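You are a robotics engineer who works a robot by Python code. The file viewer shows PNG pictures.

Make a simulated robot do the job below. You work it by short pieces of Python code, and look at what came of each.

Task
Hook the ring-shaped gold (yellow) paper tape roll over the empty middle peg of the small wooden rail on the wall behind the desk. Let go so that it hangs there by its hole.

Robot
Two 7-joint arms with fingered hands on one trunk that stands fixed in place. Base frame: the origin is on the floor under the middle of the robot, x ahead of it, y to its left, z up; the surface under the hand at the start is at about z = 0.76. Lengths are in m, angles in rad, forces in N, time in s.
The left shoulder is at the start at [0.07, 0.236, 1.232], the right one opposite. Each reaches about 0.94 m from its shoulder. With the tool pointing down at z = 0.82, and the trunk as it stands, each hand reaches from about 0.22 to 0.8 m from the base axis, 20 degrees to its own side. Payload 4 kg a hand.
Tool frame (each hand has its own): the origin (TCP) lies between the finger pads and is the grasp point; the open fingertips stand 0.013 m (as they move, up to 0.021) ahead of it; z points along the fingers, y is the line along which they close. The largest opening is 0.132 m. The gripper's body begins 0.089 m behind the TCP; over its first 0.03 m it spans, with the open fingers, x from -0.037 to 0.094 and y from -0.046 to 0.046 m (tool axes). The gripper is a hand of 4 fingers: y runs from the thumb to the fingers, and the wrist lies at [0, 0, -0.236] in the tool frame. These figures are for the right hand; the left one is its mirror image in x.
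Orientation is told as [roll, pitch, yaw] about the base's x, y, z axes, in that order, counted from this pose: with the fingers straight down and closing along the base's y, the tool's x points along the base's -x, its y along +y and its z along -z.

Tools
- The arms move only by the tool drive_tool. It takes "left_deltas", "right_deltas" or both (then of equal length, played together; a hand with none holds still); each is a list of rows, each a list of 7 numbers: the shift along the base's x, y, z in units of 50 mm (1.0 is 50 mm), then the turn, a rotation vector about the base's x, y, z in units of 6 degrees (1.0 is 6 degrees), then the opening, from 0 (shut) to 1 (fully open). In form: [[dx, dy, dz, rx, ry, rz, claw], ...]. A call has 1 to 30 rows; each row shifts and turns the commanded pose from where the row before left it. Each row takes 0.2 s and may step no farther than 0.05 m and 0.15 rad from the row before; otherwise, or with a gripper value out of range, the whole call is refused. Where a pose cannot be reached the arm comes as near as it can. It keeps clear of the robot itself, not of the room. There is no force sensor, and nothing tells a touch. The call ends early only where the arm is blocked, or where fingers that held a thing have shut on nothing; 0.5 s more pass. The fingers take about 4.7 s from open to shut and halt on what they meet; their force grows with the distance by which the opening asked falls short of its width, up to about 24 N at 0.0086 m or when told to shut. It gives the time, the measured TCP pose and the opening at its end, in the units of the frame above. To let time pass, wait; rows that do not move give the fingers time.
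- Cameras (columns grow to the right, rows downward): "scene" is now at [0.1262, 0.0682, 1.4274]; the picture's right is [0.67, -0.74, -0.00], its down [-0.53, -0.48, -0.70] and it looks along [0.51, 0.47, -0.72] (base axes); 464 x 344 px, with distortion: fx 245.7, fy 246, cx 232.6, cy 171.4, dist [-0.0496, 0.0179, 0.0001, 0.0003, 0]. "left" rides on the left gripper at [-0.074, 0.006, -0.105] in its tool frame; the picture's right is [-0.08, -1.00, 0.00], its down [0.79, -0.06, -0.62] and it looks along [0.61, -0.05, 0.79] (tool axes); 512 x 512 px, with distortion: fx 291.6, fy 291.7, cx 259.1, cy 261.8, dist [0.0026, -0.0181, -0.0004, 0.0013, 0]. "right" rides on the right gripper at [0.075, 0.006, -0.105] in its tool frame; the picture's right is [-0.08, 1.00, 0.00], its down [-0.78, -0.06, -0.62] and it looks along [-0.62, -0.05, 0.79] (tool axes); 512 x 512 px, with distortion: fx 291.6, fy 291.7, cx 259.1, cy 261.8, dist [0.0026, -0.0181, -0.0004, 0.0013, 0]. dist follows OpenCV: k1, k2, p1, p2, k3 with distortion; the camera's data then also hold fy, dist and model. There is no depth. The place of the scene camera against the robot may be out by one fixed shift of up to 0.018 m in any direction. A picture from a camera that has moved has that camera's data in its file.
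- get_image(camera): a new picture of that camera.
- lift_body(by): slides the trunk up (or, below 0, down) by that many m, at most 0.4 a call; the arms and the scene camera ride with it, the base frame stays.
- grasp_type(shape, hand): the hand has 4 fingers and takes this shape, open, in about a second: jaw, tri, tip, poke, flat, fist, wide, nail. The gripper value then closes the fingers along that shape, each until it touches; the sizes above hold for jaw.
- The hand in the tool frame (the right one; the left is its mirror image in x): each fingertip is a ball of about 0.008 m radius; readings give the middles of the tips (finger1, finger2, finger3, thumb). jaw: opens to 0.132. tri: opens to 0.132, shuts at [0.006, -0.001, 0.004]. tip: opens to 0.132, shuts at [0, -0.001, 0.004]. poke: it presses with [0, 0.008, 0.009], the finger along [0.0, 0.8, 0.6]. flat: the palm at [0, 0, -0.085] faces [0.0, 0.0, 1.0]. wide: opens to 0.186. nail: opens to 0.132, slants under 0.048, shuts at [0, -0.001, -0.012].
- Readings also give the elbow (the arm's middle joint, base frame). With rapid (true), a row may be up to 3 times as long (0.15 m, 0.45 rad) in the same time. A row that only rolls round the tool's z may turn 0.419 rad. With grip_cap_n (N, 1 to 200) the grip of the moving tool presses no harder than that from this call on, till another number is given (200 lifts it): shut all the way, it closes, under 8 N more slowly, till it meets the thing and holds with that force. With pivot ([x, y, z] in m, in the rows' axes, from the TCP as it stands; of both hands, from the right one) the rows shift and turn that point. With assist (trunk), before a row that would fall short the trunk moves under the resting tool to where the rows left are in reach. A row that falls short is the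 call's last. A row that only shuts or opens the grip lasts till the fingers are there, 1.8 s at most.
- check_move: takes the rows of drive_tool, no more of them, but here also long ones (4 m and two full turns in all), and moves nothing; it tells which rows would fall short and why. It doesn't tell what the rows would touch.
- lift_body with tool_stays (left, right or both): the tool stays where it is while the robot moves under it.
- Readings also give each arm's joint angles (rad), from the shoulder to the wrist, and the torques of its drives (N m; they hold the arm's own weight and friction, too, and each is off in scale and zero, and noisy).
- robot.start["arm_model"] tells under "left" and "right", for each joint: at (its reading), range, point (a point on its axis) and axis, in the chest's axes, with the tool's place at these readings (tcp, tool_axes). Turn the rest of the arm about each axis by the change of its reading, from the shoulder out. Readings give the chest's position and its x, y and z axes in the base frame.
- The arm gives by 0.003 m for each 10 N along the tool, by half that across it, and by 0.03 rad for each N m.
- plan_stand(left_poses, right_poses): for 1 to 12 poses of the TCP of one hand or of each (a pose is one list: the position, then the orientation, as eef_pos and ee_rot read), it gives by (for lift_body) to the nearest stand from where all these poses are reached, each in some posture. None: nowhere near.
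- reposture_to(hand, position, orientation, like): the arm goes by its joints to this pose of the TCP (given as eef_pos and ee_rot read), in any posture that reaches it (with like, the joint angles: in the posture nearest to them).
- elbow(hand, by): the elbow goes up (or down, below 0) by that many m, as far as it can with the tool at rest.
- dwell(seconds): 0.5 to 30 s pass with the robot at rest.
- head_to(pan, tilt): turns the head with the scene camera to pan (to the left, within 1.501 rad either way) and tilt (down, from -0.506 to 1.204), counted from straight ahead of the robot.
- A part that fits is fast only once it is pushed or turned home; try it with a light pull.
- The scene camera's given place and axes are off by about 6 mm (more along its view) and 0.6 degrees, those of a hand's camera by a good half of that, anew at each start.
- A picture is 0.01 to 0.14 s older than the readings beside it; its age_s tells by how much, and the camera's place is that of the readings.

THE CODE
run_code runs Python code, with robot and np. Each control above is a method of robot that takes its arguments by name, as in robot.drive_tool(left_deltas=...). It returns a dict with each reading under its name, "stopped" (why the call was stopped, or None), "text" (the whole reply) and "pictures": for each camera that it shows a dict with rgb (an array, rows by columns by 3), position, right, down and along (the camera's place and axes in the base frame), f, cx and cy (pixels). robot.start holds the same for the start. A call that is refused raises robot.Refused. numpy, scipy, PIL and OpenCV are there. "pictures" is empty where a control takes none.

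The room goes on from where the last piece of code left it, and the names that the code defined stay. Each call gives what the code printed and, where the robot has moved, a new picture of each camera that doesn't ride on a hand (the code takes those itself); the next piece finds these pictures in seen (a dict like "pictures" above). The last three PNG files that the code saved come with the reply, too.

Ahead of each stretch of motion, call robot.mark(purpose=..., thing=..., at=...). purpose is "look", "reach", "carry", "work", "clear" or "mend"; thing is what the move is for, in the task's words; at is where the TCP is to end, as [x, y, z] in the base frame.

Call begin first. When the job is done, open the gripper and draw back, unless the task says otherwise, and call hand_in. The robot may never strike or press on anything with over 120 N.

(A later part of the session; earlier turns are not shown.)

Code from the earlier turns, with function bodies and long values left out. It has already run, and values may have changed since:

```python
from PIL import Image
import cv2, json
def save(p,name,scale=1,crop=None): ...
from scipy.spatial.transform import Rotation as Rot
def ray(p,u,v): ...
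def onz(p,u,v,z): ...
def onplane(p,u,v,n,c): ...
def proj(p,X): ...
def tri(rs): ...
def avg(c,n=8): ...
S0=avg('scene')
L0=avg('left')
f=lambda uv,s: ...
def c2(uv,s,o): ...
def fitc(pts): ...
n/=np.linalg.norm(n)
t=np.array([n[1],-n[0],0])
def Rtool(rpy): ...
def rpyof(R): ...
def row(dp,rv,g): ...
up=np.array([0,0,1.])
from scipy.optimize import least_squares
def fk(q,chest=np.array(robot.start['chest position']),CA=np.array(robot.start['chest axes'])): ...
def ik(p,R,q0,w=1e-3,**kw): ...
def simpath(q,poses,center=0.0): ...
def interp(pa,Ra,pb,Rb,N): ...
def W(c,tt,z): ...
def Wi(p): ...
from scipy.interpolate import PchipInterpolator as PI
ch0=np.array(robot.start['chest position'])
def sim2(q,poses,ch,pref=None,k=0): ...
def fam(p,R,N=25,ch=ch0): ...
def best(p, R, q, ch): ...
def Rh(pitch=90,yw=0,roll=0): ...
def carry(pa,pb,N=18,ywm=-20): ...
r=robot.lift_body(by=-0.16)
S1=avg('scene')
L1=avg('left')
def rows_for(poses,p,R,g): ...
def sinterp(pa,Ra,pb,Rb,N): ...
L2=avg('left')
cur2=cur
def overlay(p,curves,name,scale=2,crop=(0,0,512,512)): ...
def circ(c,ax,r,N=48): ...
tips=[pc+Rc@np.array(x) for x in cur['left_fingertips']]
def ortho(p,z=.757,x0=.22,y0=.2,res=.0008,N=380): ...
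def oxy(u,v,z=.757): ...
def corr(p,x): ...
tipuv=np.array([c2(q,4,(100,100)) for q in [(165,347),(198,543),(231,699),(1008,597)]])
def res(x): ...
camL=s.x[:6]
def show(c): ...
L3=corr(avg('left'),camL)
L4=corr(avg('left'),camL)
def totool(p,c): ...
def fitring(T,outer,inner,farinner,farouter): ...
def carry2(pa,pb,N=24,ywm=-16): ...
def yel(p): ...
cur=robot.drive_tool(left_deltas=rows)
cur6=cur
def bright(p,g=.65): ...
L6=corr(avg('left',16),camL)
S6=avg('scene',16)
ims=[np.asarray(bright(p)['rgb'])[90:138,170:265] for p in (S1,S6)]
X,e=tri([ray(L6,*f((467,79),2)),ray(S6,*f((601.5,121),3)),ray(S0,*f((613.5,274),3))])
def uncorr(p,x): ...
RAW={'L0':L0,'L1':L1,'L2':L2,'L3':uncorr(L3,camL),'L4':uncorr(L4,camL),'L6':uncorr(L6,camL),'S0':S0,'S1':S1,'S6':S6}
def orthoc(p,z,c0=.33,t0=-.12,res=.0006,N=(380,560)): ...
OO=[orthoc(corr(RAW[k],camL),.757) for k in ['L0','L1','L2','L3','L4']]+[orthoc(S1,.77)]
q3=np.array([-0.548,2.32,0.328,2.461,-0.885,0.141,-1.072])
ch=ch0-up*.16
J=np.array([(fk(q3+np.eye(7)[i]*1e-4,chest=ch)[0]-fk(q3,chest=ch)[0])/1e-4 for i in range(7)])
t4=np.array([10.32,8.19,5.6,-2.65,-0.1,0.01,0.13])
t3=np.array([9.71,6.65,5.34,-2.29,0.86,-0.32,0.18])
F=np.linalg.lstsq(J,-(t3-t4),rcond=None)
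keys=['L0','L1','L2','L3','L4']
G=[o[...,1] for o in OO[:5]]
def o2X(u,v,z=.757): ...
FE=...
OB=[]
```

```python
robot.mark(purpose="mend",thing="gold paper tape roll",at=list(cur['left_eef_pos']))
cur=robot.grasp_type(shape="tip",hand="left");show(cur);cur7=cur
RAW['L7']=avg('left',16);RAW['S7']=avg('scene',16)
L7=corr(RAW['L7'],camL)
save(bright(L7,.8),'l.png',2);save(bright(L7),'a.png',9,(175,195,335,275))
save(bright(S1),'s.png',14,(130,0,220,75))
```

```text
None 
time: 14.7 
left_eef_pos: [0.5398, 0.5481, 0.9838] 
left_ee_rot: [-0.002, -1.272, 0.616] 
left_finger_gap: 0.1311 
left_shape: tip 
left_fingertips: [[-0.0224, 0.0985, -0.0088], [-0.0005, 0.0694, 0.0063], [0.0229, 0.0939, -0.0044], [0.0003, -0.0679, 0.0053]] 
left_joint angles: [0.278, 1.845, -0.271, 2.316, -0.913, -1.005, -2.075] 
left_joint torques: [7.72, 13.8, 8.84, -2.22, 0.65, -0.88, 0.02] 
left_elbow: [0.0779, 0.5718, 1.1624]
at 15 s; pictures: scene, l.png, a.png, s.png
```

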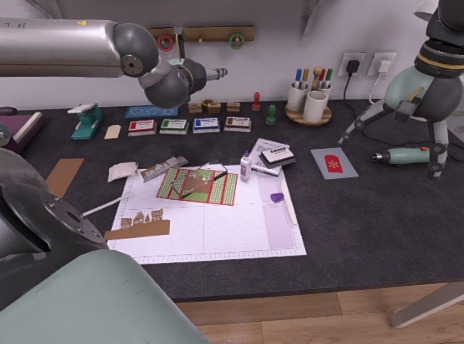

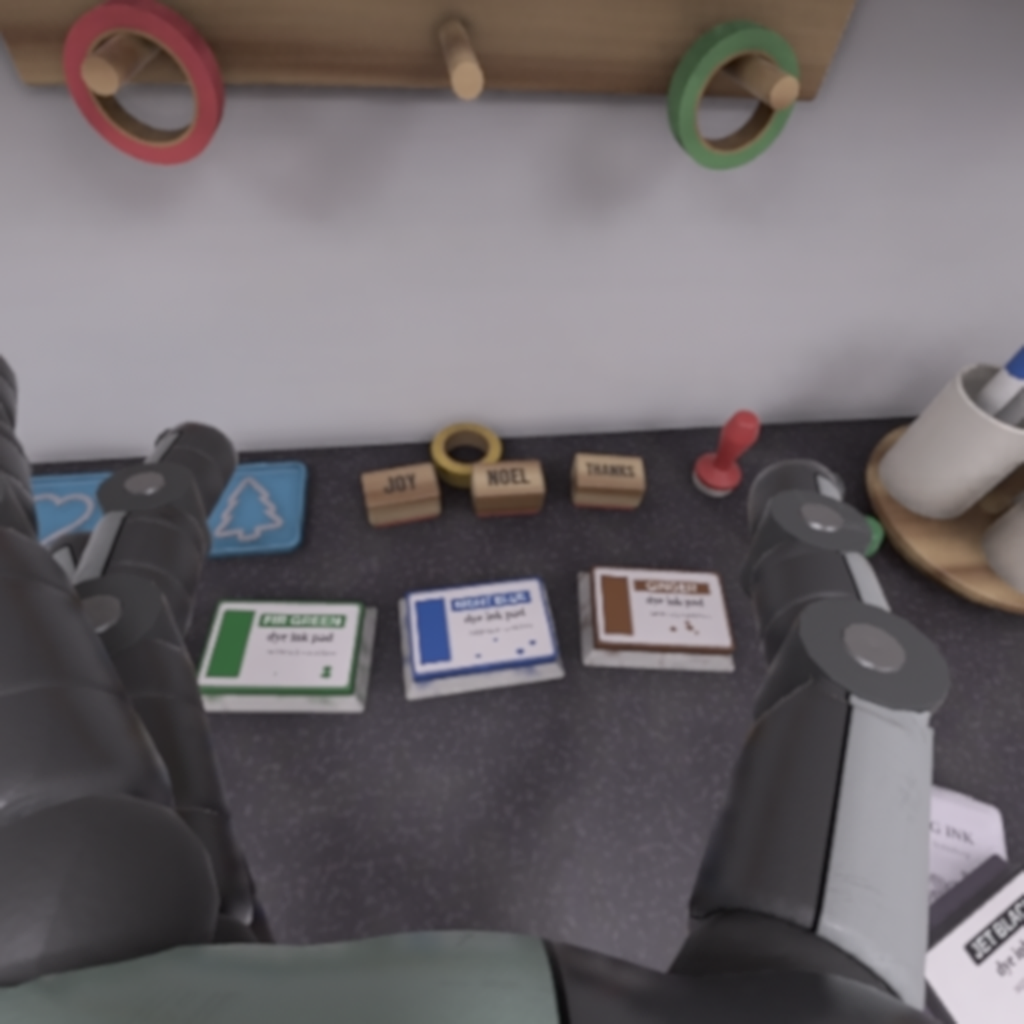

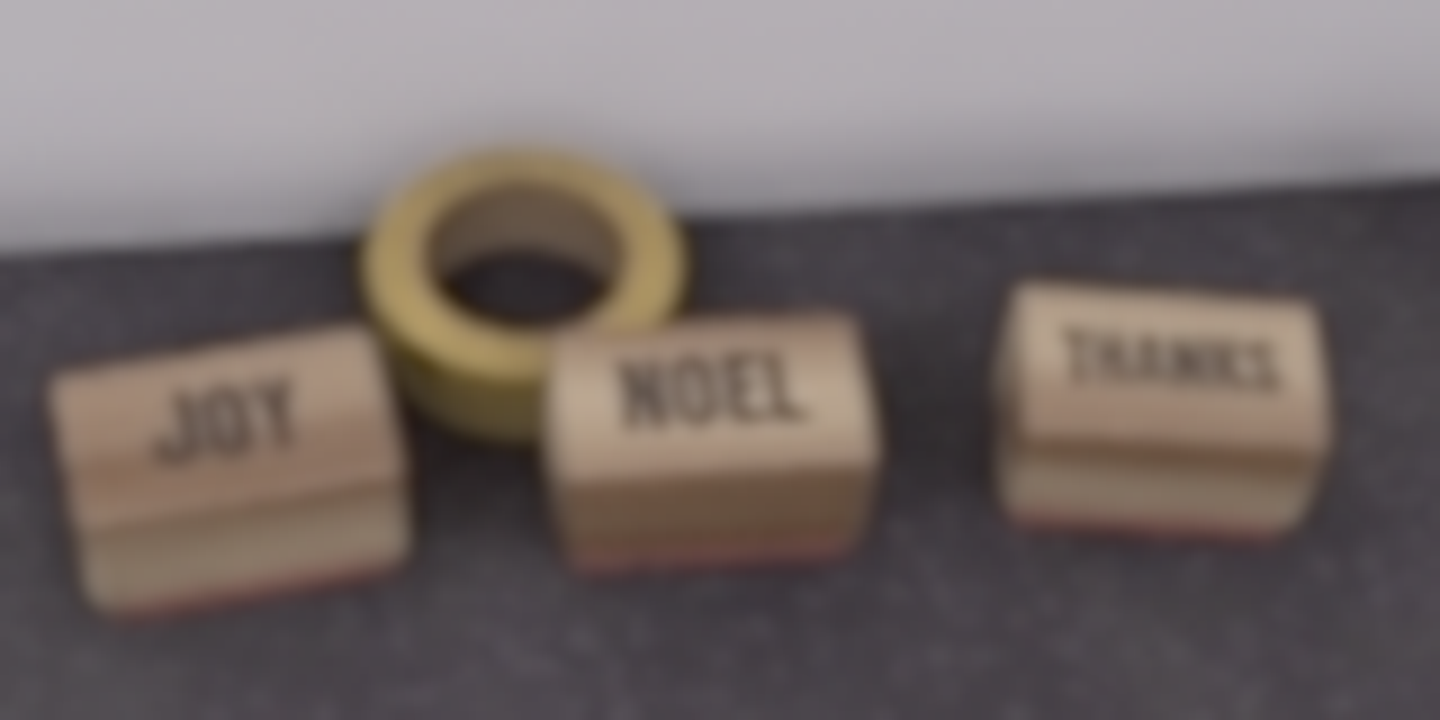

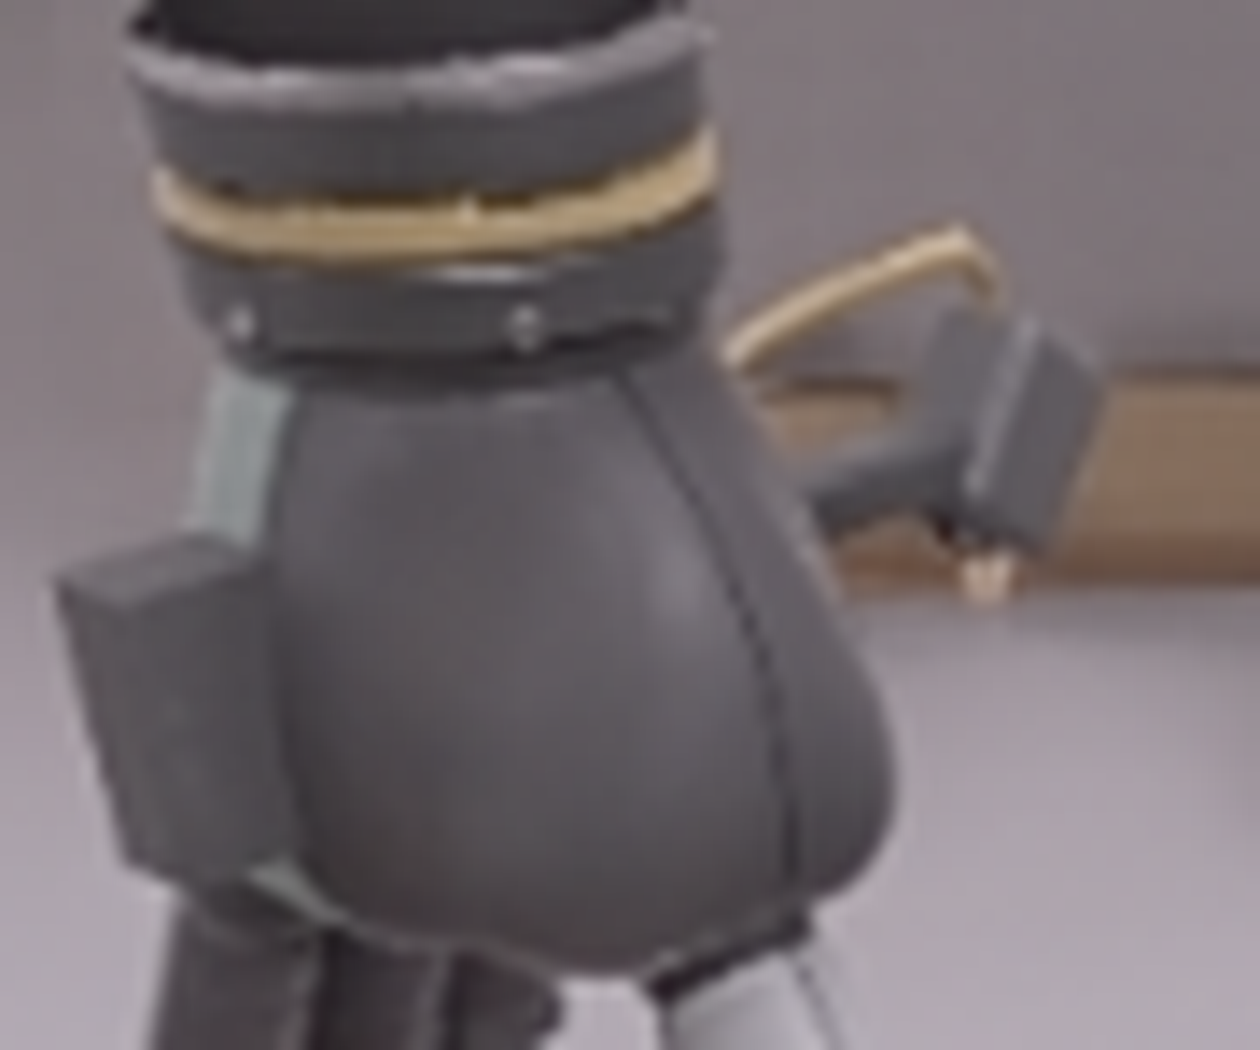

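```python
S7=RAW['S7']
save(bright(S7),'s.png',12,(145,18,262,58))
save(bright(L7),'a.png',12,(205,0,260,60))
cc=lambda q:c2(q,9,(175,195))
for zd in (.76,.763):
    print('zd',zd)
    print('wall',[Wi(onz(L7,*cc(q),zd)) for q in [(0,257),(340,238),(720,219),(1430,180)]])
    print('ring',[ (Wi(np.r_[a,0]),b) for a,b in [fitc([onz(L7,*cc(q),zd+.0145) for q in [(360,265),(410,180),(525,146),(640,178),(689,260),(410,345),(510,378)]])]])
    print('noel bottom',[Wi(onz(L7,*cc(q),zd)) for q in [(575,575),(855,555)]])
    for h in (.022,.026):
        print(h,'noel top',[Wi(onz(L7,*cc(q),zd+h))[:2] for q in [(549,330),(855,310),(881,465),(552,487)]])
        print(h,'joy top',[Wi(onz(L7,*cc(q),zd+h))[:2] for q in [(47,376),(366,320),(405,475),(75,533)]])
        print(h,'thanks top',[Wi(onz(L7,*cc(q),zd+h))[:2] for q in [(1015,281),(1312,300),(1335,453),(1015,437)]])
```

```text
zd 0.76
wall [array([ 0.9939, -0.0658,  0.76  ]), array([ 0.9932, -0.011 ,  0.76  ]), array([0.9919, 0.0524, 0.76  ]), array([0.99  , 0.1778, 0.76  ])]
ring [(array([0.9728, 0.0178, 0.    ]), np.float64(0.025296611818389936))]
noel bottom [array([0.9212, 0.0198, 0.76  ]), array([0.9205, 0.063 , 0.76  ])]
0.022 noel top [array([0.9513, 0.019 ]), array([0.9509, 0.0661]), array([0.9208, 0.0647]), array([0.9216, 0.0162])]
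0.022 joy top [array([ 0.9493, -0.0551]), array([ 0.9558, -0.0082]), array([ 0.9259, -0.0046]), array([ 0.9202, -0.0513])]
0.022 thanks top [array([0.9545, 0.0922]), array([0.9463, 0.1383]), array([0.9162, 0.1334]), array([0.924 , 0.0857])]
0.026 noel top [array([0.9479, 0.0186]), array([0.9475, 0.0651]), array([0.9177, 0.0637]), array([0.9185, 0.0159])]
0.026 joy top [array([ 0.9459, -0.0545]), array([ 0.9523, -0.0082]), array([ 0.9228, -0.0047]), array([ 0.9172, -0.0508])]
0.026 thanks top [array([0.951 , 0.0908]), array([0.9429, 0.1363]), array([0.9132, 0.1315]), array([0.9209, 0.0844])]
zd 0.763
wall [array([ 0.9911, -0.0653,  0.763 ]), array([ 0.9904, -0.011 ,  0.763 ]), array([0.9891, 0.0518, 0.763 ]), array([0.9872, 0.1761, 0.763 ])]
ring [(array([0.9701, 0.0176, 0.    ]), np.float64(0.025052256865949894))]
noel bottom [array([0.9191, 0.0195, 0.763 ]), array([0.9184, 0.0623, 0.763 ])]
0.022 noel top [array([0.9487, 0.0187]), array([0.9483, 0.0654]), array([0.9185, 0.064 ]), array([0.9193, 0.016 ])]
0.022 joy top [array([ 0.9468, -0.0547]), array([ 0.9532, -0.0082]), array([ 0.9235, -0.0047]), array([ 0.9179, -0.0509])]
0.022 thanks top [array([0.9519, 0.0912]), array([0.9437, 0.1368]), array([0.914, 0.132]), array([0.9217, 0.0848])]
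0.026 noel top [array([0.9453, 0.0183]), array([0.9449, 0.0644]), array([0.9155, 0.063 ]), array([0.9163, 0.0156])]
0.026 joy top [array([ 0.9434, -0.0541]), array([ 0.9497, -0.0082]), array([ 0.9204, -0.0048]), array([ 0.9149, -0.0504])]
0.026 thanks top [array([0.9484, 0.0898]), array([0.9404, 0.1349]), array([0.911 , 0.1301]), array([0.9186, 0.0835])]
at 15 s; pictures: s.png, a.png
```

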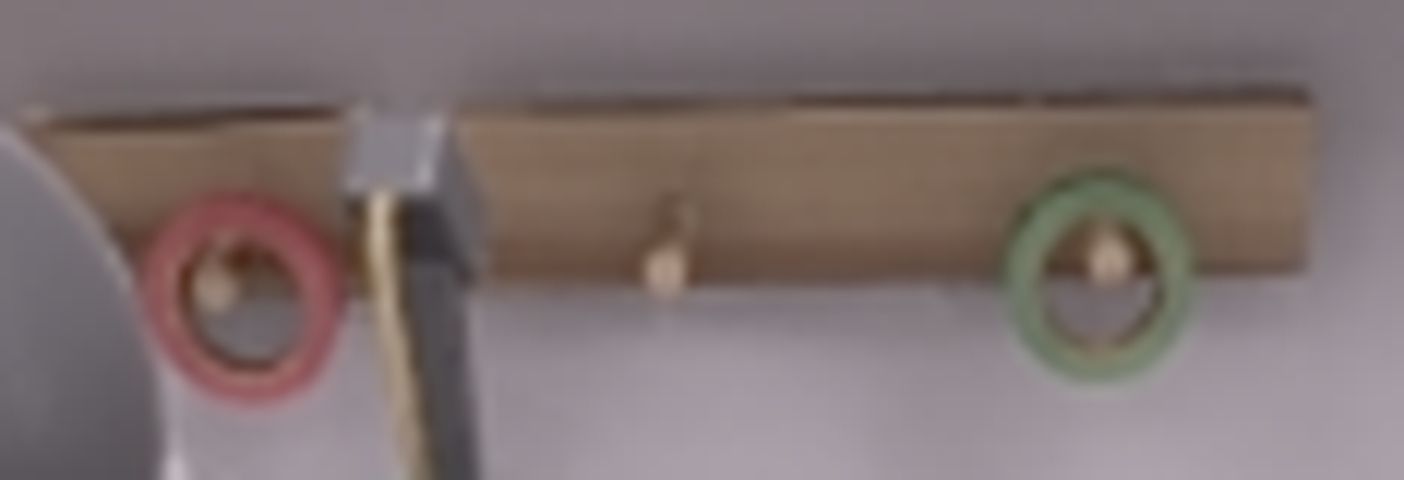

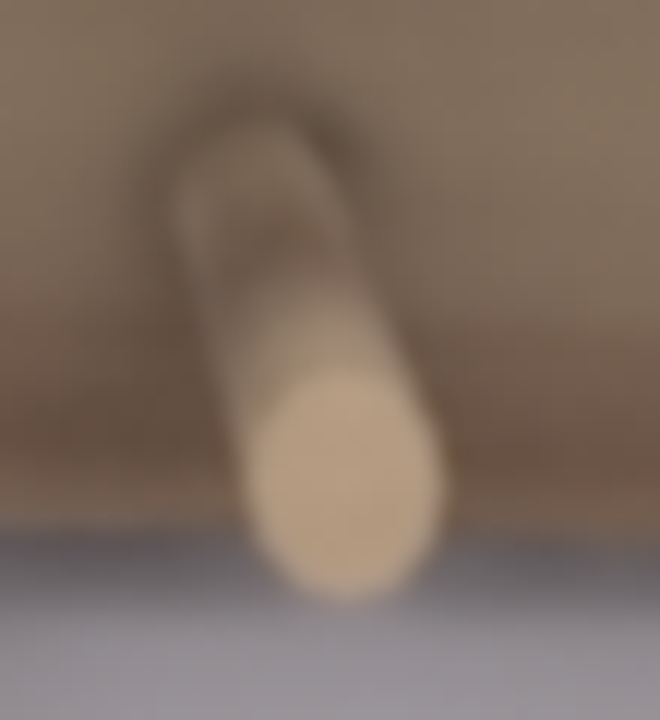

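```python
cs=lambda q:c2(q,12,(145,18));c0_=lambda q:c2(q,10,(155,60));cl=lambda q:c2(q,12,(205,0))
PTS={}
for k,j,uv in OB: PTS.setdefault(f'm{j}',[]).append((k,uv,.4))
PTS.pop('m8')
def add(nm,*obs): PTS.setdefault(nm,[]).extend([(k,np.array(uv),s) for k,uv,s in obs])
add('tipM',('S0',c0_((495,313)),.4),('S7',cs((665,272)),.4),('L7',cl((347,485)),.4))
add('rootM',('S0',c0_((497,232)),.8),('S7',cs((677,212)),.8),('L7',cl((250,197)),.8))
add('tipG',('S0',c0_((818,295)),.5),('S7',cs((1110,262)),.4),('L7',f((784,91),2),.6))
add('tipR',('S7',cs((216,289)),.5),('L7',f((100,75),2),.6))
add('railBR',('S0',c0_((960,268)),.6),('S7',cs((1305,273)),.6),('L7',f((814,100),2),.8))
add('blueL',('S0',f((592,503),3),.7),('S7',f((580,401),3),.7),('L7',f((406,701),2),.7))
add('blueR',('S0',f((665,498),3),.7),('S7',f((660,397),3),.7),('L7',f((564,678),2),.7))
add('gingR',('S0',f((746,499),3),.7),('S7',f((752,396),3),.7),('L7',f((736,671),2),.7))
add('cardR',('S0',f((700,714),3),.6),('S1',f((700,617),3),.6),('L0',f((681,165),2),.7),('L1',f((748,205),2),.7),('L2',f((657,263),2),1))
add('cardL',('S0',f((504,692),3),.6),('S1',f((470,592),3),.6),('L0',f((459,300),2),.7),('L1',f((436,381),2),.7))
add('matR',('S0',f((878,848),3),.6),('S1',f((918,765),3),.6),('L0',f((946,181),2),.7))
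add('brown',('S0',f((541,793),3),.6),('S1',f((508,703),3),.6),('L0',f((577,361),2),.7),('L1',f((594,453),2),.7))
def BA(extra=None,ne=0,x0e=()):
    vk=sorted({o[0] for v in PTS.values() for o in v});names=list(PTS)
    X0=np.array([tri([ray(corr(RAW[k],camL) if k[0]=='L' else RAW[k],*uv) for k,uv,s in PTS[m]])[0] for m in names])
    def unpack(x):
        dv=x[12:12+6*len(vk)].reshape(-1,6)
        V={k:corr(RAW[k],(x[:6] if k[0]=='L' else x[6:12])+dv[i]) for i,k in enumerate(vk)}
        return dv,V,dict(zip(names,x[12+6*len(vk):].reshape(-1,3)))
    def res(x):
        dv,V,X=unpack(x)
        o=[x[:3]/.0035,x[3:6]/.006,x[6:9]/.012,x[9:12]/.01,dv[:,:3].ravel()/.0007,dv[:,3:].ravel()/.0012]
        o.append((proj(corr(L2,x[:6]),np.array(tips))-tipuv).ravel()/2.5)
        for k in vk:
            ob=[(X[m],uv,s) for m in names for kk,uv,s in PTS[m] if kk==k]
            o.append(((proj(V[k],np.array([a[0] for a in ob]))-np.array([a[1] for a in ob]))/np.array([a[2] for a in ob])[:,None]).ravel())
        o.append([(X[m][2]-.7638)/.0012 for m in ('m3','m4','m5','m6','matR')])
        o.append([(X[m][2]-.761)/.002 for m in ('blueL','blueR','gingR')])
        o.append([(X['tipR'][2]-X['tipM'][2])/.0005,(X['tipG'][2]-X['tipM'][2])/.0005,*((X['tipR']+X['tipG']-2*X['tipM'])/.001)])
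        return np.concatenate(o)
    s=least_squares(res,np.r_[camL,np.zeros(6+6*len(vk)),X0.ravel()],loss='soft_l1',x_scale=.001,max_nfev=40)
    dv,V,X=unpack(s.x);sd=np.sqrt(np.diag(np.linalg.inv(s.jac.T@s.jac)));SD=dict(zip(names,sd[12+6*len(vk):].reshape(-1,3)))
    print('cost',s.cost,len(s.fun)-len(s.x),s.x[:6],s.x[6:12])
    for m in names: print(m,Wi(X[m]),SD[m])
    return s.x,V,X
xb,V,X=BA()
pc=np.array(cur['left_eef_pos']);Rc=Rtool(cur['left_ee_rot']);qc=np.array(cur['left_joint angles']);ch=np.array(cur['chest position'])
poses=interp(pc,Rc,W(.88,.017,.83),Rh(40),6)+interp(W(.88,.017,.83),Rh(40),W(.968,.017,.775),Rh(34),3)+interp(W(.968,.017,.775),Rh(34),W(.87,.017,.87),Rh(60),3)+interp(W(.87,.017,.87),Rh(60),W(.88,.01,1.01),Rh(110),6)+interp(W(.88,.01,1.01),Rh(110),W(.96,.01,1.0),Rh(110),3)
print(sim2(qc,poses,ch));print(robot.check_move(left_deltas=rows_for(poses,pc,Rc,.5))['text'])
```

```text
cost 16.842363729805808 105 [ 0.0044 -0.0003  0.001   0.0015 -0.0048 -0.0012] [ 0.0114  0.0055  0.0069 -0.0016  0.0027  0.0084]
m0 [0.496  0.0766 0.7639] [0.0009 0.001  0.0019]
m1 [0.5073 0.0143 0.7627] [0.001  0.0008 0.002 ]
m2 [0.5021 0.0496 0.7632] [0.001  0.0009 0.0026]
m3 [0.4994 0.0063 0.7634] [0.001  0.0008 0.0012]
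m4 [0.5027 0.1524 0.7636] [0.001  0.001  0.0008]
m5 [0.4911 0.1523 0.7638] [0.001  0.001  0.0008]
m6 [0.4854 0.1725 0.7639] [0.0011 0.0011 0.0009]
m7 [ 0.4652 -0.0762  0.763 ] [0.0015 0.0009 0.0018]
tipM [0.915  0.0109 1.0124] [0.0028 0.0027 0.0016]
rootM [0.9573 0.0096 1.0134] [0.0149 0.0132 0.0055]
tipG [0.913  0.1211 1.0124] [0.0037 0.002  0.0015]
tipR [ 0.9171 -0.0999  1.0125] [0.0022 0.0039 0.0016]
railBR [0.9765 0.1763 0.9885] [0.0054 0.0023 0.002 ]
blueL [ 0.801  -0.0352  0.7607] [0.0016 0.0018 0.0018]
blueR [0.8025 0.0549 0.7606] [0.0018 0.0017 0.0018]
gingR [0.7933 0.1574 0.7614] [0.002  0.0017 0.0017]
cardR [0.4951 0.0774 0.7655] [0.001  0.0011 0.0021]
cardL [ 0.5346 -0.1156  0.7645] [0.0014 0.0012 0.0027]
matR [0.3565 0.2227 0.7637] [0.0015 0.0016 0.0011]
brown [ 0.427  -0.0729  0.7637] [0.0014 0.0012 0.0022]
[[ 0.2878  1.6236 -0.1708  2.1968 -1.0898 -0.9776 -2.156   0.0957  0.583   1.0939  0.0001]
 [ 0.4349  1.4236 -0.1994  2.0729 -1.265  -0.978  -2.2262  0.1217  0.5785  1.0338  0.0001]
 [ 0.5441  1.3024 -0.2423  1.9366 -1.3607 -0.9711 -2.2759  0.1473  0.5687  1.0034  0.    ]
 [ 0.6359  1.2085 -0.2834  1.7853 -1.4162 -0.9649 -2.3315  0.172   0.5575  0.9849  0.    ]
 [ 0.7224  1.1267 -0.3229  1.6159 -1.4432 -0.9624 -2.4008  0.1967  0.5452  0.9736  0.    ]
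 [ 0.8109  1.0505 -0.3631  1.4243 -1.4434 -0.9642 -2.489   0.2222  0.5317  0.9683  0.    ]
 [ 0.8632  1.0184 -0.4093  1.2583 -1.3055 -0.9388 -2.6721  0.2351  0.525   0.9691  0.    ]
 [ 0.9394  0.9728 -0.4665  1.0651 -1.1753 -0.9047 -2.856   0.2536  0.5149  0.973   0.    ]
 [ 1.0836  0.925  -0.6292  0.8187 -1.0523 -0.8048 -3.002   0.2795  0.5021  0.9903  0.0001]
 [ 0.8986  1.0742 -0.5899  1.2478 -1.0835 -0.8709 -2.7382  0.2276  0.5329  0.9804  0.    ]
 [ 0.7813  1.1941 -0.584   1.5503 -1.0544 -0.9588 -2.5621  0.1897  0.5524  0.9889  0.    ]
 [ 0.7062  1.2939 -0.5971  1.7848 -1.004  -1.079  -2.4397  0.1622  0.5651  1.0043  0.    ]
 [ 0.6914  1.3773 -0.7048  1.8667 -0.6872 -1.1603 -2.5857  0.1435  0.5728  1.021   0.0001]
 [ 0.7282  1.4456 -0.9096  1.9194 -0.1428 -1.224  -2.9291  0.1294  0.5773  1.0347  0.0002]
 [ 2.1484  1.3913 -2.5656  1.918   0.2723 -1.265  -3.002   0.1502  0.5745  1.0937  0.0024]
 [ 2.1405  1.3135 -2.5656  1.8695  0.3311 -1.327  -3.002   0.1724  0.5674  1.1071  0.0306]
 [ 2.1304  1.2353 -2.5656  1.8078  0.3856 -1.3818 -3.002   0.1944  0.5582  1.1197  0.0585]
 [ 2.1102  1.1529 -2.5656  1.7256  0.446  -1.4297 -3.002   0.2177  0.5463  1.1305  0.0856]
 [ 2.0033  1.1111 -2.5656  1.5708  0.5819 -1.3339 -3.002   0.2347  0.5395  1.1198  0.0744]
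 [ 1.8895  1.0752 -2.5656  1.4132  0.7183 -1.2362 -3.002   0.2492  0.5333  1.1041  0.0585]
 [ 1.8094  1.054  -2.5656  1.2967  0.7996 -1.1631 -3.002   0.2572  0.5294  1.0912  0.0388]]
every row is in reach
left fingertips at the last pose, as now bent (base frame): [[0.595, 0.736, 1.019], [0.632, 0.732, 1.003], [0.611, 0.747, 0.977], [0.729, 0.636, 1.003]]
at 15 s; pictures: scene
```

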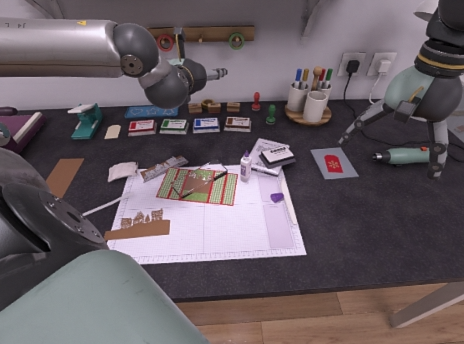

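```python
camL=xb[:6].copy();camS=xb[6:12].copy()
def spline(K,S,N,ease=.6):
    F=PI(S,np.array(K,float));u=np.linspace(0,1,N+1)[1:];u=(1-ease)*u+ease*u*u*(3-2*u)
    return [(W(*F(s)[:3]),Rh(F(s)[3],F(s)[4])) for s in u]
def state(c):
    p=Wi(np.array(c['left_eef_pos']));R=Rtool(c['left_ee_rot']);y=Wi(R[:,1]);z=Wi(R[:,2])
    yw=np.degrees(np.arctan2(-y[0],-y[1]));return np.array([*p,np.degrees(np.arctan2(np.hypot(z[0],z[1]),-z[2])),yw])
CAMP=np.array([[-.094,0,-.108],[-.086,0,-.096],[-.088,0,-.137],[-.04,0,-.15],[-.045,0,-.236]])
PEG=np.array([W(c,.011,1.011) for c in np.linspace(.915,.98,8)])
def clear(poses):
    d=[];w=[]
    for p,R in poses:
        Q=p+CAMP@R.T;d.append(np.linalg.norm(Q[:,None]-PEG[None],axis=2).min());w.append(.993-(Q@n).max())
    return min(d),min(w)
s0=state(cur);print(s0)
s1=[.945,.0178,.817,35,-1]
ps=spline([s0,[.805,.011,.90,57,-7],[.87,.016,.842,43,-3.5],s1],[0,.35,.68,1],14)
rows=rows_for(ps,pc,Rc,np.linspace(1,.6,15)[1:])
print(clear(ps));chk=robot.check_move(left_deltas=rows)['text'];print(chk)
if chk.startswith('every') and clear(ps)[0]>.025:
    robot.mark(purpose="mend",thing="gold paper tape roll",at=ps[-1][0].tolist())
    cur=robot.drive_tool(left_deltas=rows,grip_cap_n=3);show(cur);cur8=cur;print(state(cur))
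    RAW['L8']=avg('left',16);RAW['S8']=avg('scene');L8=corr(RAW['L8'],camL)
    save(bright(L8,.8),'l.png',2);save(RAW['S8'],'s.png',6,(110,0,310,150))
```

```text
[  0.7693   0.0039   0.9838  72.8803 -10.5446]
(np.float64(0.028261939418869803), np.float64(0.03261860509864478))
every row is in reach
left fingertips at the last pose, as now bent (base frame): [[0.613, 0.742, 0.838], [0.626, 0.715, 0.812], [0.59, 0.715, 0.808], [0.723, 0.618, 0.812]]
None 
time: 18.1 
left_eef_pos: [0.6731, 0.6636, 0.8167] 
left_ee_rot: [0.008, -0.608, 0.781] 
left_finger_gap: 0.0781 
left_shape: tip 
left_fingertips: [[-0.0227, 0.1021, -0.0111], [0.0, 0.0442, 0.0054], [0.0226, 0.1012, -0.0108], [0.0002, -0.0506, 0.0043]] 
left_joint angles: [1.086, 0.99, -0.593, 1.014, -1.253, -0.852, -2.81] 
left_joint torques: [18.15, 8.31, 6.86, 4.23, 1.01, -0.22, 0.12] 
left_elbow: [0.2644, 0.5138, 0.9965] 
left joints allow a turn about the tool's z of: [0.175, -6.283]
[ 0.945   0.0187  0.8167 34.8385 -0.7195]
at 18 s; pictures: scene, l.png, s.png
```

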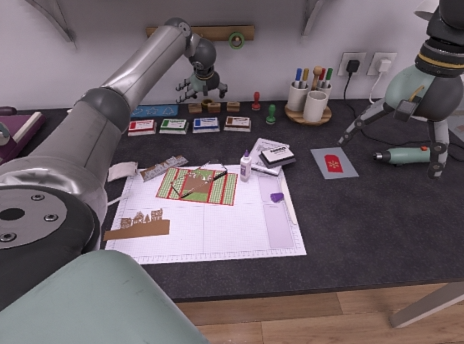

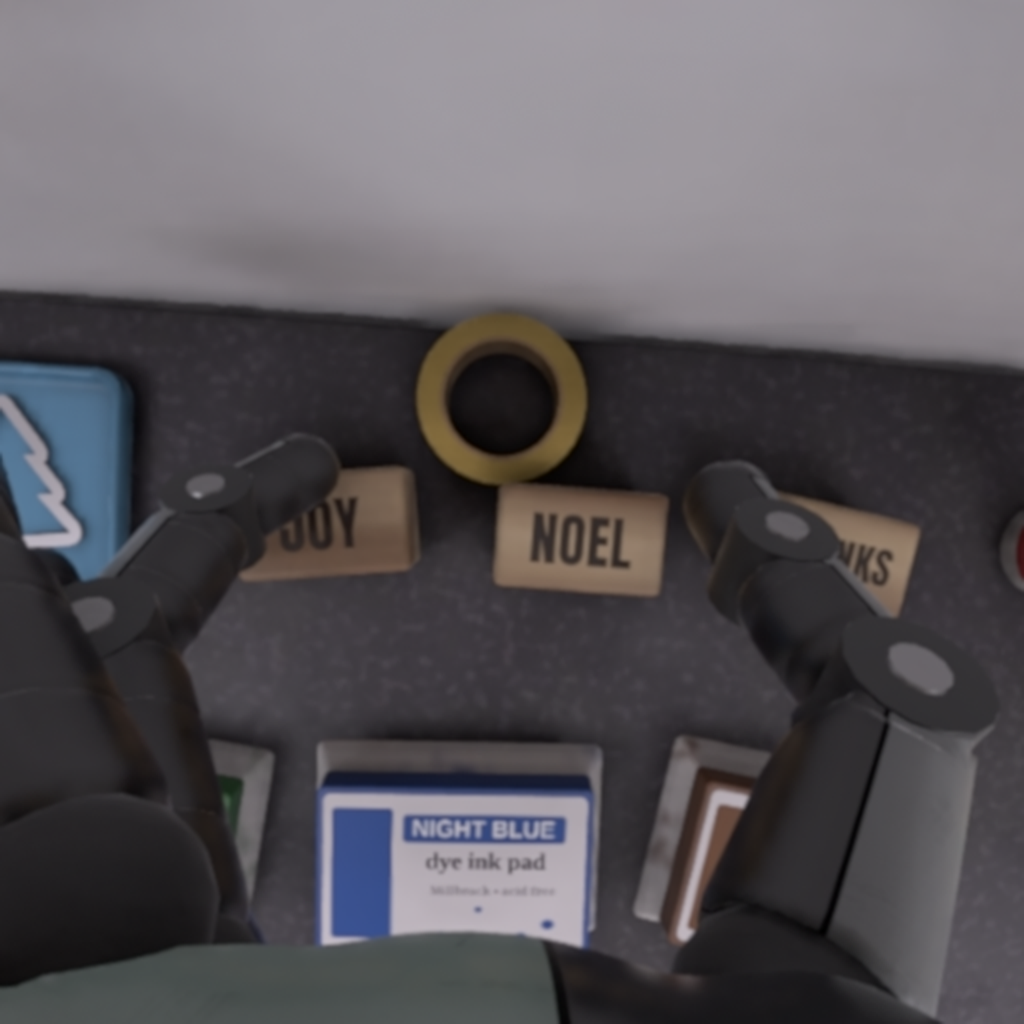

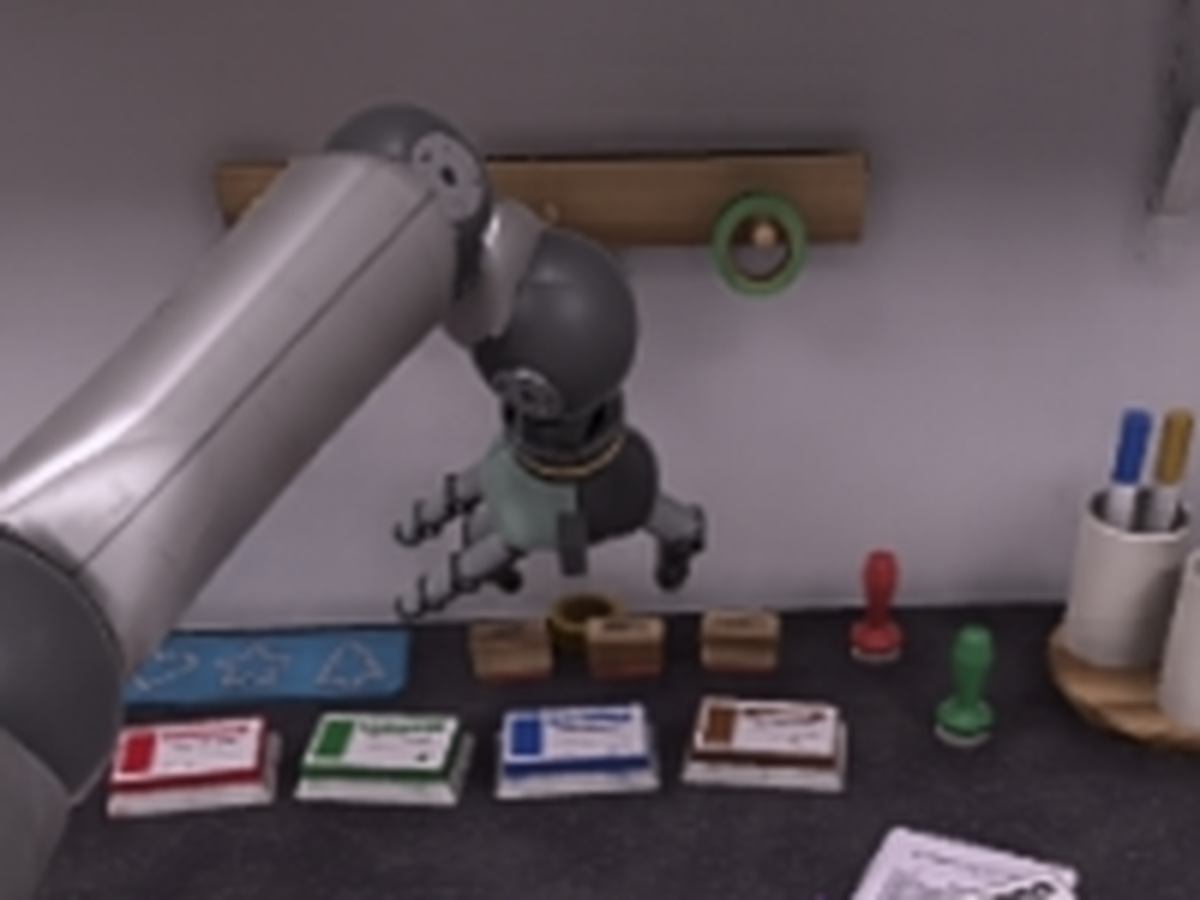

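```python
def edgepts(p,cen,r0,r1,N=36,angs=None,chan=None,sign=-1):
    a=np.asarray(p['rgb'],np.float32);g=(a[...,0]+a[...,1])/2-a[...,2] if chan is None else chan(a)
    from scipy.ndimage import map_coordinates,gaussian_filter1d
    out=[]
    for th in (np.linspace(0,2*np.pi,N,endpoint=False) if angs is None else np.radians(angs)):
        rs=np.arange(r0,r1,.1);v=map_coordinates(g,[cen[1]+rs*np.sin(th),cen[0]+rs*np.cos(th)],order=3)
        d=gaussian_filter1d(v,8,order=1)*sign;rr=rs[d.argmax()];out.append((cen[0]+rr*np.cos(th),cen[1]+rr*np.sin(th)))
    return np.array(out)
E8=edgepts(L8,(250.5,199),36,48)
E7=edgepts(RAW['L7'],cc((525,262)),10,22,angs=np.arange(170,371,15))
for z in (.772,.776,.78):
    for p,E in ((L8,E8),(V['L7'],E7)):
        a,b=fitc([onz(p,*q,z) for q in E]);print(z,Wi(np.r_[a,0])[:2],round(b,4))
c8=proj(L8,np.r_[fitc([onz(L8,*q,.776) for q in E8])[0],.776])[0]
add('ring',('L8',c8,.3),('L7',cc((525,258)),.5))
add('noelBR',('L8',f((669,492),2),.7),('L7',cc((855,310)),.7))
add('noelFR',('L8',f((661,598),2),.7),('L7',cc((881,465)),.7))
add('noelFL',('L8',f((493,586),2),.7),('L7',cc((552,487)),.7))
add('joyBR',('L8',f((412,465),2),.7),('L7',cc((366,320)),.7))
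add('thxBR',('L8',f((920,526),2),.7),('L7',cc((1312,300)),.7))
add('noelO',('L8',f((573,539),2),.5),('L7',cc((688,393)),.5))
xb,V,X=BA()
print('wall',[Wi(onz(V['L8'],*f(q,2),.761))[:2] for q in [(10,290),(380,318),(640,339),(1000,369)]])
T8=totool(L8,cur);print(T8['position'])
tp=[np.array(x) for x in cur['left_fingertips']]
overlay(bright(T8,.55),[(circ(x,x-T8['position'],.008),'cyan') for x in tp],'l.png',4,(60,140,440,330))
for nm,q in [('finger DIP',(205,487)),('finger PIP',(92,611)),('thumb DIP',(787,526)),('thumb PIP',(921,668))]:
    print(nm,onplane(T8,*f(q,2),np.array([1.,0,0]),-.011))
```

```text
0.772 [0.9723 0.0178] 0.0248
0.772 [0.9746 0.0164] 0.0249
0.776 [0.9717 0.0178] 0.0243
0.776 [0.9709 0.016 ] 0.0246
0.78 [0.971  0.0178] 0.0237
0.78 [0.9673 0.0156] 0.0243
cost 89.79009916078276 112 [ 0.0041 -0.0004 -0.0002  0.0001 -0.0059  0.0004] [ 0.0087  0.0044  0.0079 -0.0022  0.0046  0.0046]
m0 [0.4963 0.0762 0.7644] [0.001  0.0011 0.0019]
m1 [0.5078 0.0138 0.7635] [0.0011 0.0009 0.002 ]
m2 [0.5025 0.0492 0.7637] [0.001  0.001  0.0027]
m3 [0.4998 0.0057 0.7636] [0.001  0.0009 0.0011]
m4 [0.5029 0.1522 0.7639] [0.0011 0.0011 0.0008]
m5 [0.4913 0.1521 0.7641] [0.0011 0.0011 0.0009]
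m6 [0.4855 0.1723 0.7642] [0.0011 0.0012 0.0009]
m7 [ 0.4658 -0.0768  0.7637] [0.0015 0.001  0.0018]
tipM [0.9229 0.0084 1.01  ] [0.0075 0.0089 0.004 ]
rootM [0.953  0.0096 1.0151] [0.0154 0.0136 0.0058]
tipG [0.9034 0.1171 1.0147] [0.0051 0.0021 0.0023]
tipR [ 0.9516 -0.1128  1.0035] [0.0129 0.0291 0.009 ]
railBR [0.9628 0.1687 0.9933] [0.0118 0.0031 0.0037]
blueL [ 0.7993 -0.0357  0.7617] [0.0015 0.0017 0.002 ]
blueR [0.8002 0.0541 0.7628] [0.0018 0.0015 0.0025]
gingR [0.7899 0.1549 0.766 ] [0.0025 0.0014 0.0033]
cardR [0.4956 0.0769 0.7664] [0.0011 0.0012 0.0022]
cardL [ 0.5351 -0.1165  0.7641] [0.0015 0.0014 0.003 ]
matR [0.3573 0.2219 0.7644] [0.0016 0.0018 0.0013]
brown [ 0.4274 -0.0736  0.764 ] [0.0015 0.0013 0.0025]
ring [0.9721 0.0156 0.7745] [0.0013 0.0013 0.0024]
noelBR [0.9473 0.0634 0.7848] [0.0015 0.0012 0.0024]
noelFR [0.9175 0.0628 0.7848] [0.0014 0.0012 0.002 ]
noelFL [0.9189 0.0155 0.7842] [0.0013 0.0012 0.002 ]
joyBR [ 0.9513 -0.008   0.7858] [0.0013 0.0013 0.0023]
thxBR [0.9411 0.1346 0.7862] [0.0018 0.0014 0.0021]
noelO [0.9331 0.037  0.7857] [0.0013 0.0011 0.0019]
wall [array([ 0.9998, -0.1368]), array([ 0.9969, -0.0231]), array([0.995 , 0.0581]), array([0.9923, 0.1759])]
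[-0.073   0.0013 -0.1049]
finger DIP [-0.011   0.0525 -0.0198]
finger PIP [-0.011   0.0551 -0.05  ]
thumb DIP [-0.011  -0.0523 -0.0209]
thumb PIP [-0.011  -0.06   -0.0526]
at 18 s; pictures: l.png
```

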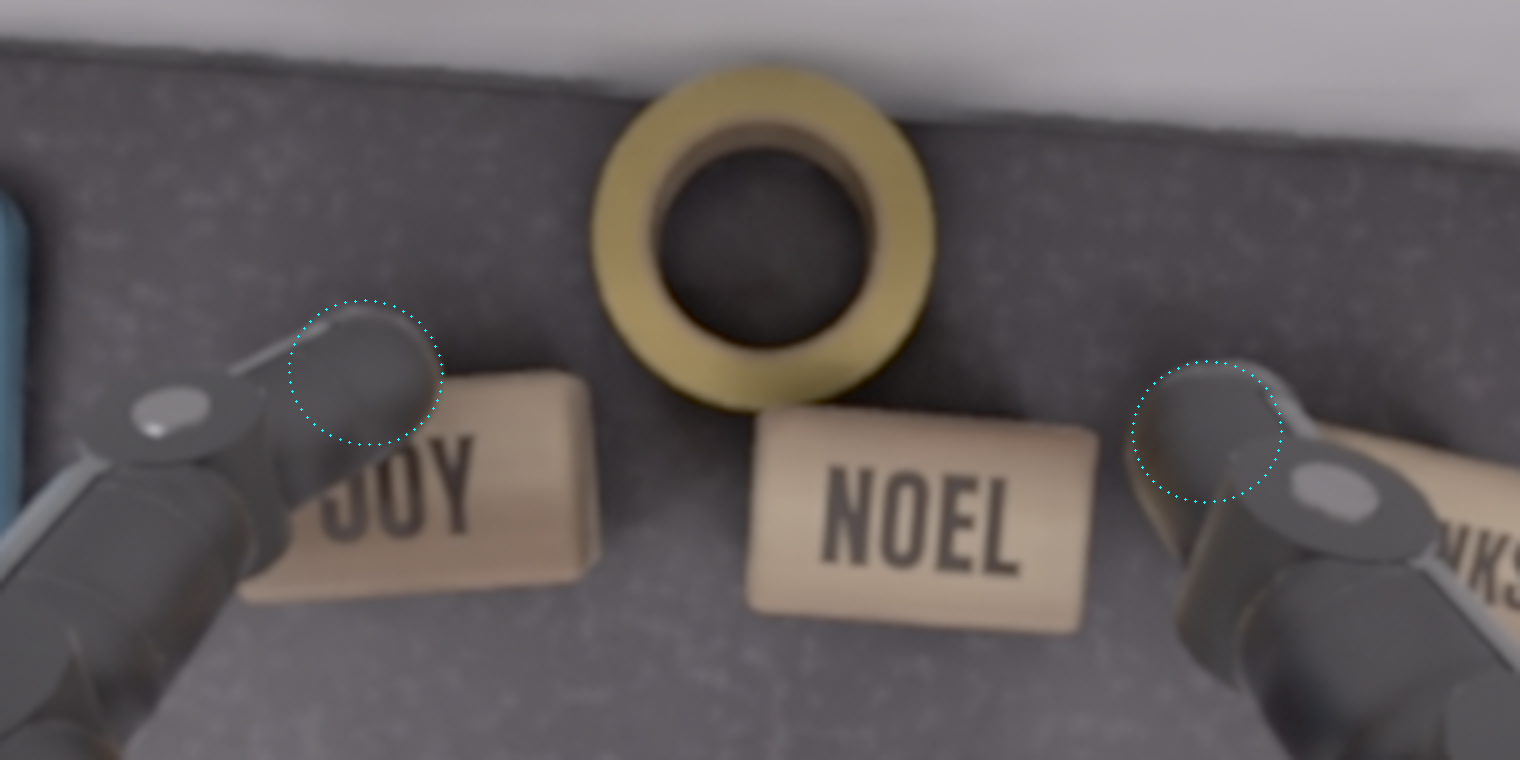

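```python
Ts=[totool(RAW[k],c) for k,c in (('L0',robot.start),('L1',r),('L2',cur2),('L7',cur7),('L8',cur8))]
Tn=dict(Ts[0]);Tn['position']=np.array([-.0742,.006,-.105])
A=np.array([np.mean([T[k] for T in Ts],0) for k in ('right','down','along')]).T;U,_,Vt=np.linalg.svd(A);A=U@Vt
Tn['right'],Tn['down'],Tn['along']=A.T;print(np.mean([T['position'] for T in Ts],0))
Tn=corr(Tn,camL);print(Tn['position'])
def withrgb(p): q=dict(Tn);q['rgb']=p['rgb'];return q
def atpose(p,P_,R_):
    q=withrgb(p);q['position']=P_+R_@Tn['position']
    for k in ('right','down','along'): q[k]=R_@Tn[k]
    return q
print('tips px',proj(Tn,np.array([[0,.0442,.0054],[0,-.0506,.0043]])),[c2(q,4,(60,140)) for q in [(368,380),(1210,441)]])
cmdp,cmdR=ps[-1]
Q=atpose(L8,cmdp,Rtool(cur['left_ee_rot']))
for z in (.774,.776,.778):
    a,b=fitc([onz(Q,*q,z) for q in E8]);print(z,Wi(np.r_[a,0])[:2],round(b,4))
a,b=fitc([onz(Q,*q,.776) for q in E8])
Rg=Rh(33,-1);pg2=np.r_[a,.7712]-Rg@np.array([0,-.0027,.005]);print(Wi(pg2))
ps=sinterp(cmdp,cmdR,pg2,Rg,7);print(clear(ps))
rows=rows_for(ps,cmdp,cmdR,np.linspace(.6,.47,8)[1:])
chk=robot.check_move(left_deltas=rows)['text'];print(chk)
if chk.startswith('every') and abs(Wi(pg2)[0]-.969)<.003:
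    robot.mark(purpose="mend",thing="gold paper tape roll",at=pg2.tolist())
    cur=robot.drive_tool(left_deltas=rows);show(cur);cur9=cur;print(state(cur));cmdp,cmdR=ps[-1]
    RAW['L9']=avg('left',16);T9=withrgb(RAW['L9'])
    tp=[np.array(x) for x in cur['left_fingertips']]
    overlay(bright(T9,.55),[(circ(x,x-T9['position'],.008),'cyan') for x in tp]+[(np.linspace(tp[1],tp[3],21),'red')],'l.png',4,(90,140,410,340))
```

```text
[-0.0733  0.0054 -0.1054]
[-0.0742  0.0015 -0.1041]
tips px [[152.4076 235.6537]
 [361.9404 250.618 ]] [(151.625, 234.625), (362.125, 249.875)]
0.774 [0.9733 0.0163] 0.0246
0.776 [0.973  0.0163] 0.0243
0.778 [0.9727 0.0163] 0.024
[0.9703 0.0136 0.7754]
(np.float64(0.03431045471611266), np.float64(0.0026842170874419313))
every row is in reach
left fingertips at the last pose, as now bent (base frame): [[0.624, 0.766, 0.798], [0.658, 0.718, 0.772], [0.598, 0.738, 0.773], [0.724, 0.65, 0.772]]
None 
time: 20.6 
left_eef_pos: [0.6868, 0.6839, 0.7765] 
left_ee_rot: [0.009, -0.575, 0.778] 
left_finger_gap: 0.0622 
left_shape: tip 
left_fingertips: [[-0.0222, 0.1025, -0.0115], [-0.0002, 0.0393, 0.0046], [0.0234, 0.1017, -0.0119], [-0.0001, -0.0408, 0.0038]] 
left_joint angles: [1.157, 0.953, -0.761, 0.812, -1.098, -0.728, -2.937] 
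left_joint torques: [19.21, 6.98, 6.48, 3.69, 0.87, -0.21, 0.1] 
left_elbow: [0.2785, 0.5072, 1.0038] 
left joints allow a turn about the tool's z of: [0.175, -6.283]
[ 0.9691  0.0144  0.7765 32.9487 -0.8728]
at 21 s; pictures: scene, l.png
```

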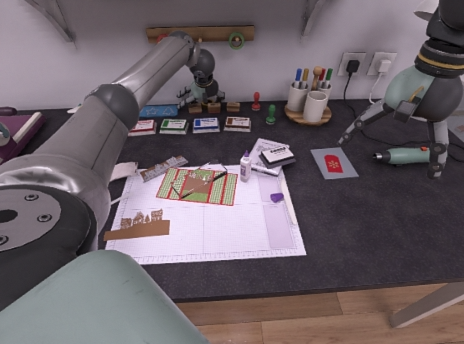

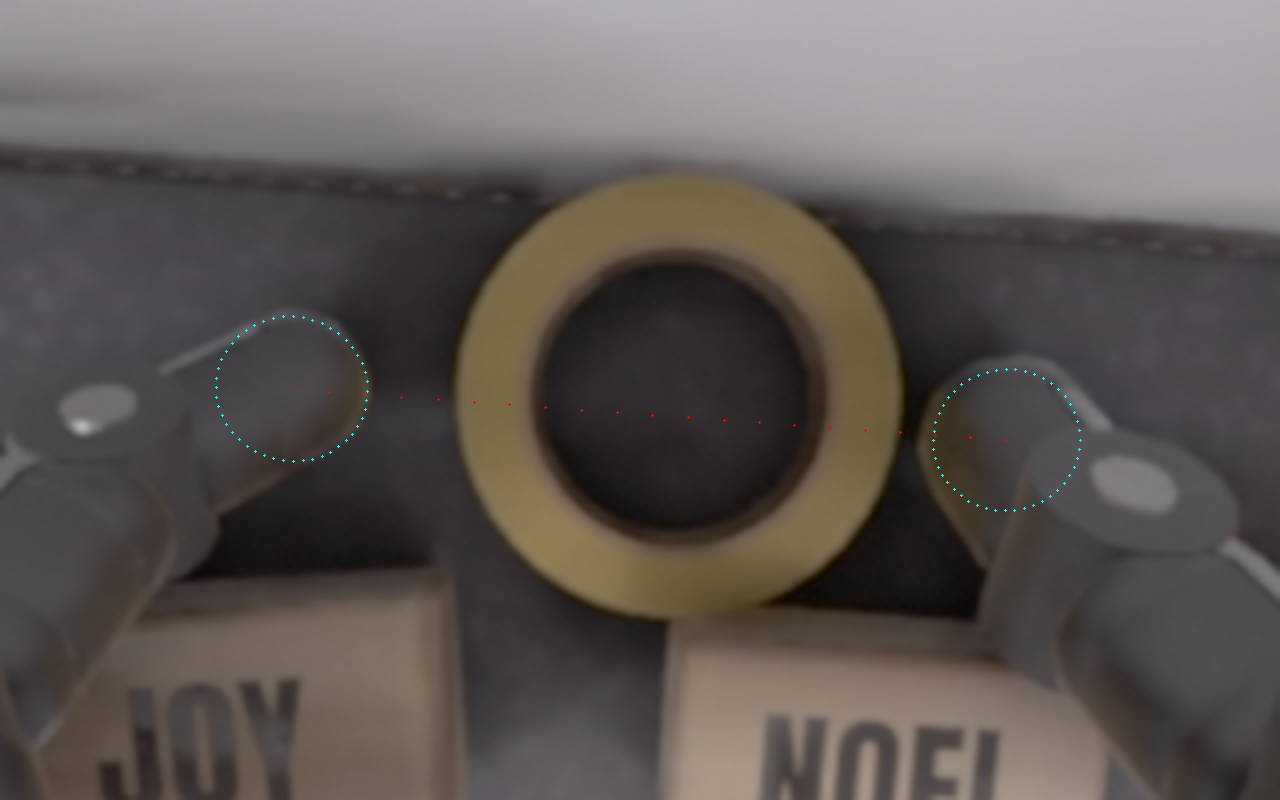

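```python
E9=edgepts(T9,c2((679,396),4,(90,140)),50,62)
Q9=atpose(T9,cmdp,Rtool(cur['left_ee_rot']))
for z in (.774,.776,.778,.78):
    a,b=fitc([onz(Q9,*q,z) for q in E9]);print(z,Wi(np.r_[a,0])[:2],round(b,5),round(fitc([onz(Q,*q,z) for q in E8])[1],5))
d=W(.0018,.0037,-.0006)
robot.mark(purpose="mend",thing="gold paper tape roll",at=(cmdp+d).tolist())
cur=robot.drive_tool(left_deltas=[row(d*.6,[0,0,0],.47),row(d*.4,[0,0,0],.47),row([0,0,0],[0,0,0],0)],grip_cap_n=2.5);cmdp=cmdp+d
show(cur);print(state(cur))
def look(name='l.png',crop=(90,140,410,340),sc=4):
    T=withrgb(avg('left',16));tp=[np.array(x) for x in cur['left_fingertips']]
    overlay(bright(T,.55),[(circ(x,x-T['position'],.008),'cyan') for x in tp]+[(np.linspace(tp[1],tp[3],21),'red')],name,sc,crop);return T
T10=look()
```

```text
0.774 [0.9746 0.0171] 0.02442 0.0246
0.776 [0.9746 0.0171] 0.02404 0.02431
0.778 [0.9747 0.017 ] 0.02367 0.02402
0.78 [0.9747 0.017 ] 0.02329 0.02373
None 
time: 22.7 
left_eef_pos: [0.69, 0.6831, 0.775] 
left_ee_rot: [0.007, -0.575, 0.78] 
left_finger_gap: 0.0439 
left_shape: tip 
left_fingertips: [[-0.0228, 0.097, -0.0067], [0.0004, 0.0294, 0.0047], [0.0228, 0.0984, -0.0093], [0.0001, -0.032, 0.0033]] 
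left_joint angles: [1.201, 0.949, -0.846, 0.787, -1.089, -0.686, -2.913] 
left_joint torques: [19.08, 6.05, 6.2, 3.28, 0.85, -0.11, 0.05] 
left_elbow: [0.2842, 0.5022, 1.0092] 
left joints allow a turn about the tool's z of: [0.873, -6.283]
[ 0.9708  0.0172  0.775  32.9472 -0.8205]
at 23 s; pictures: scene, l.png
```

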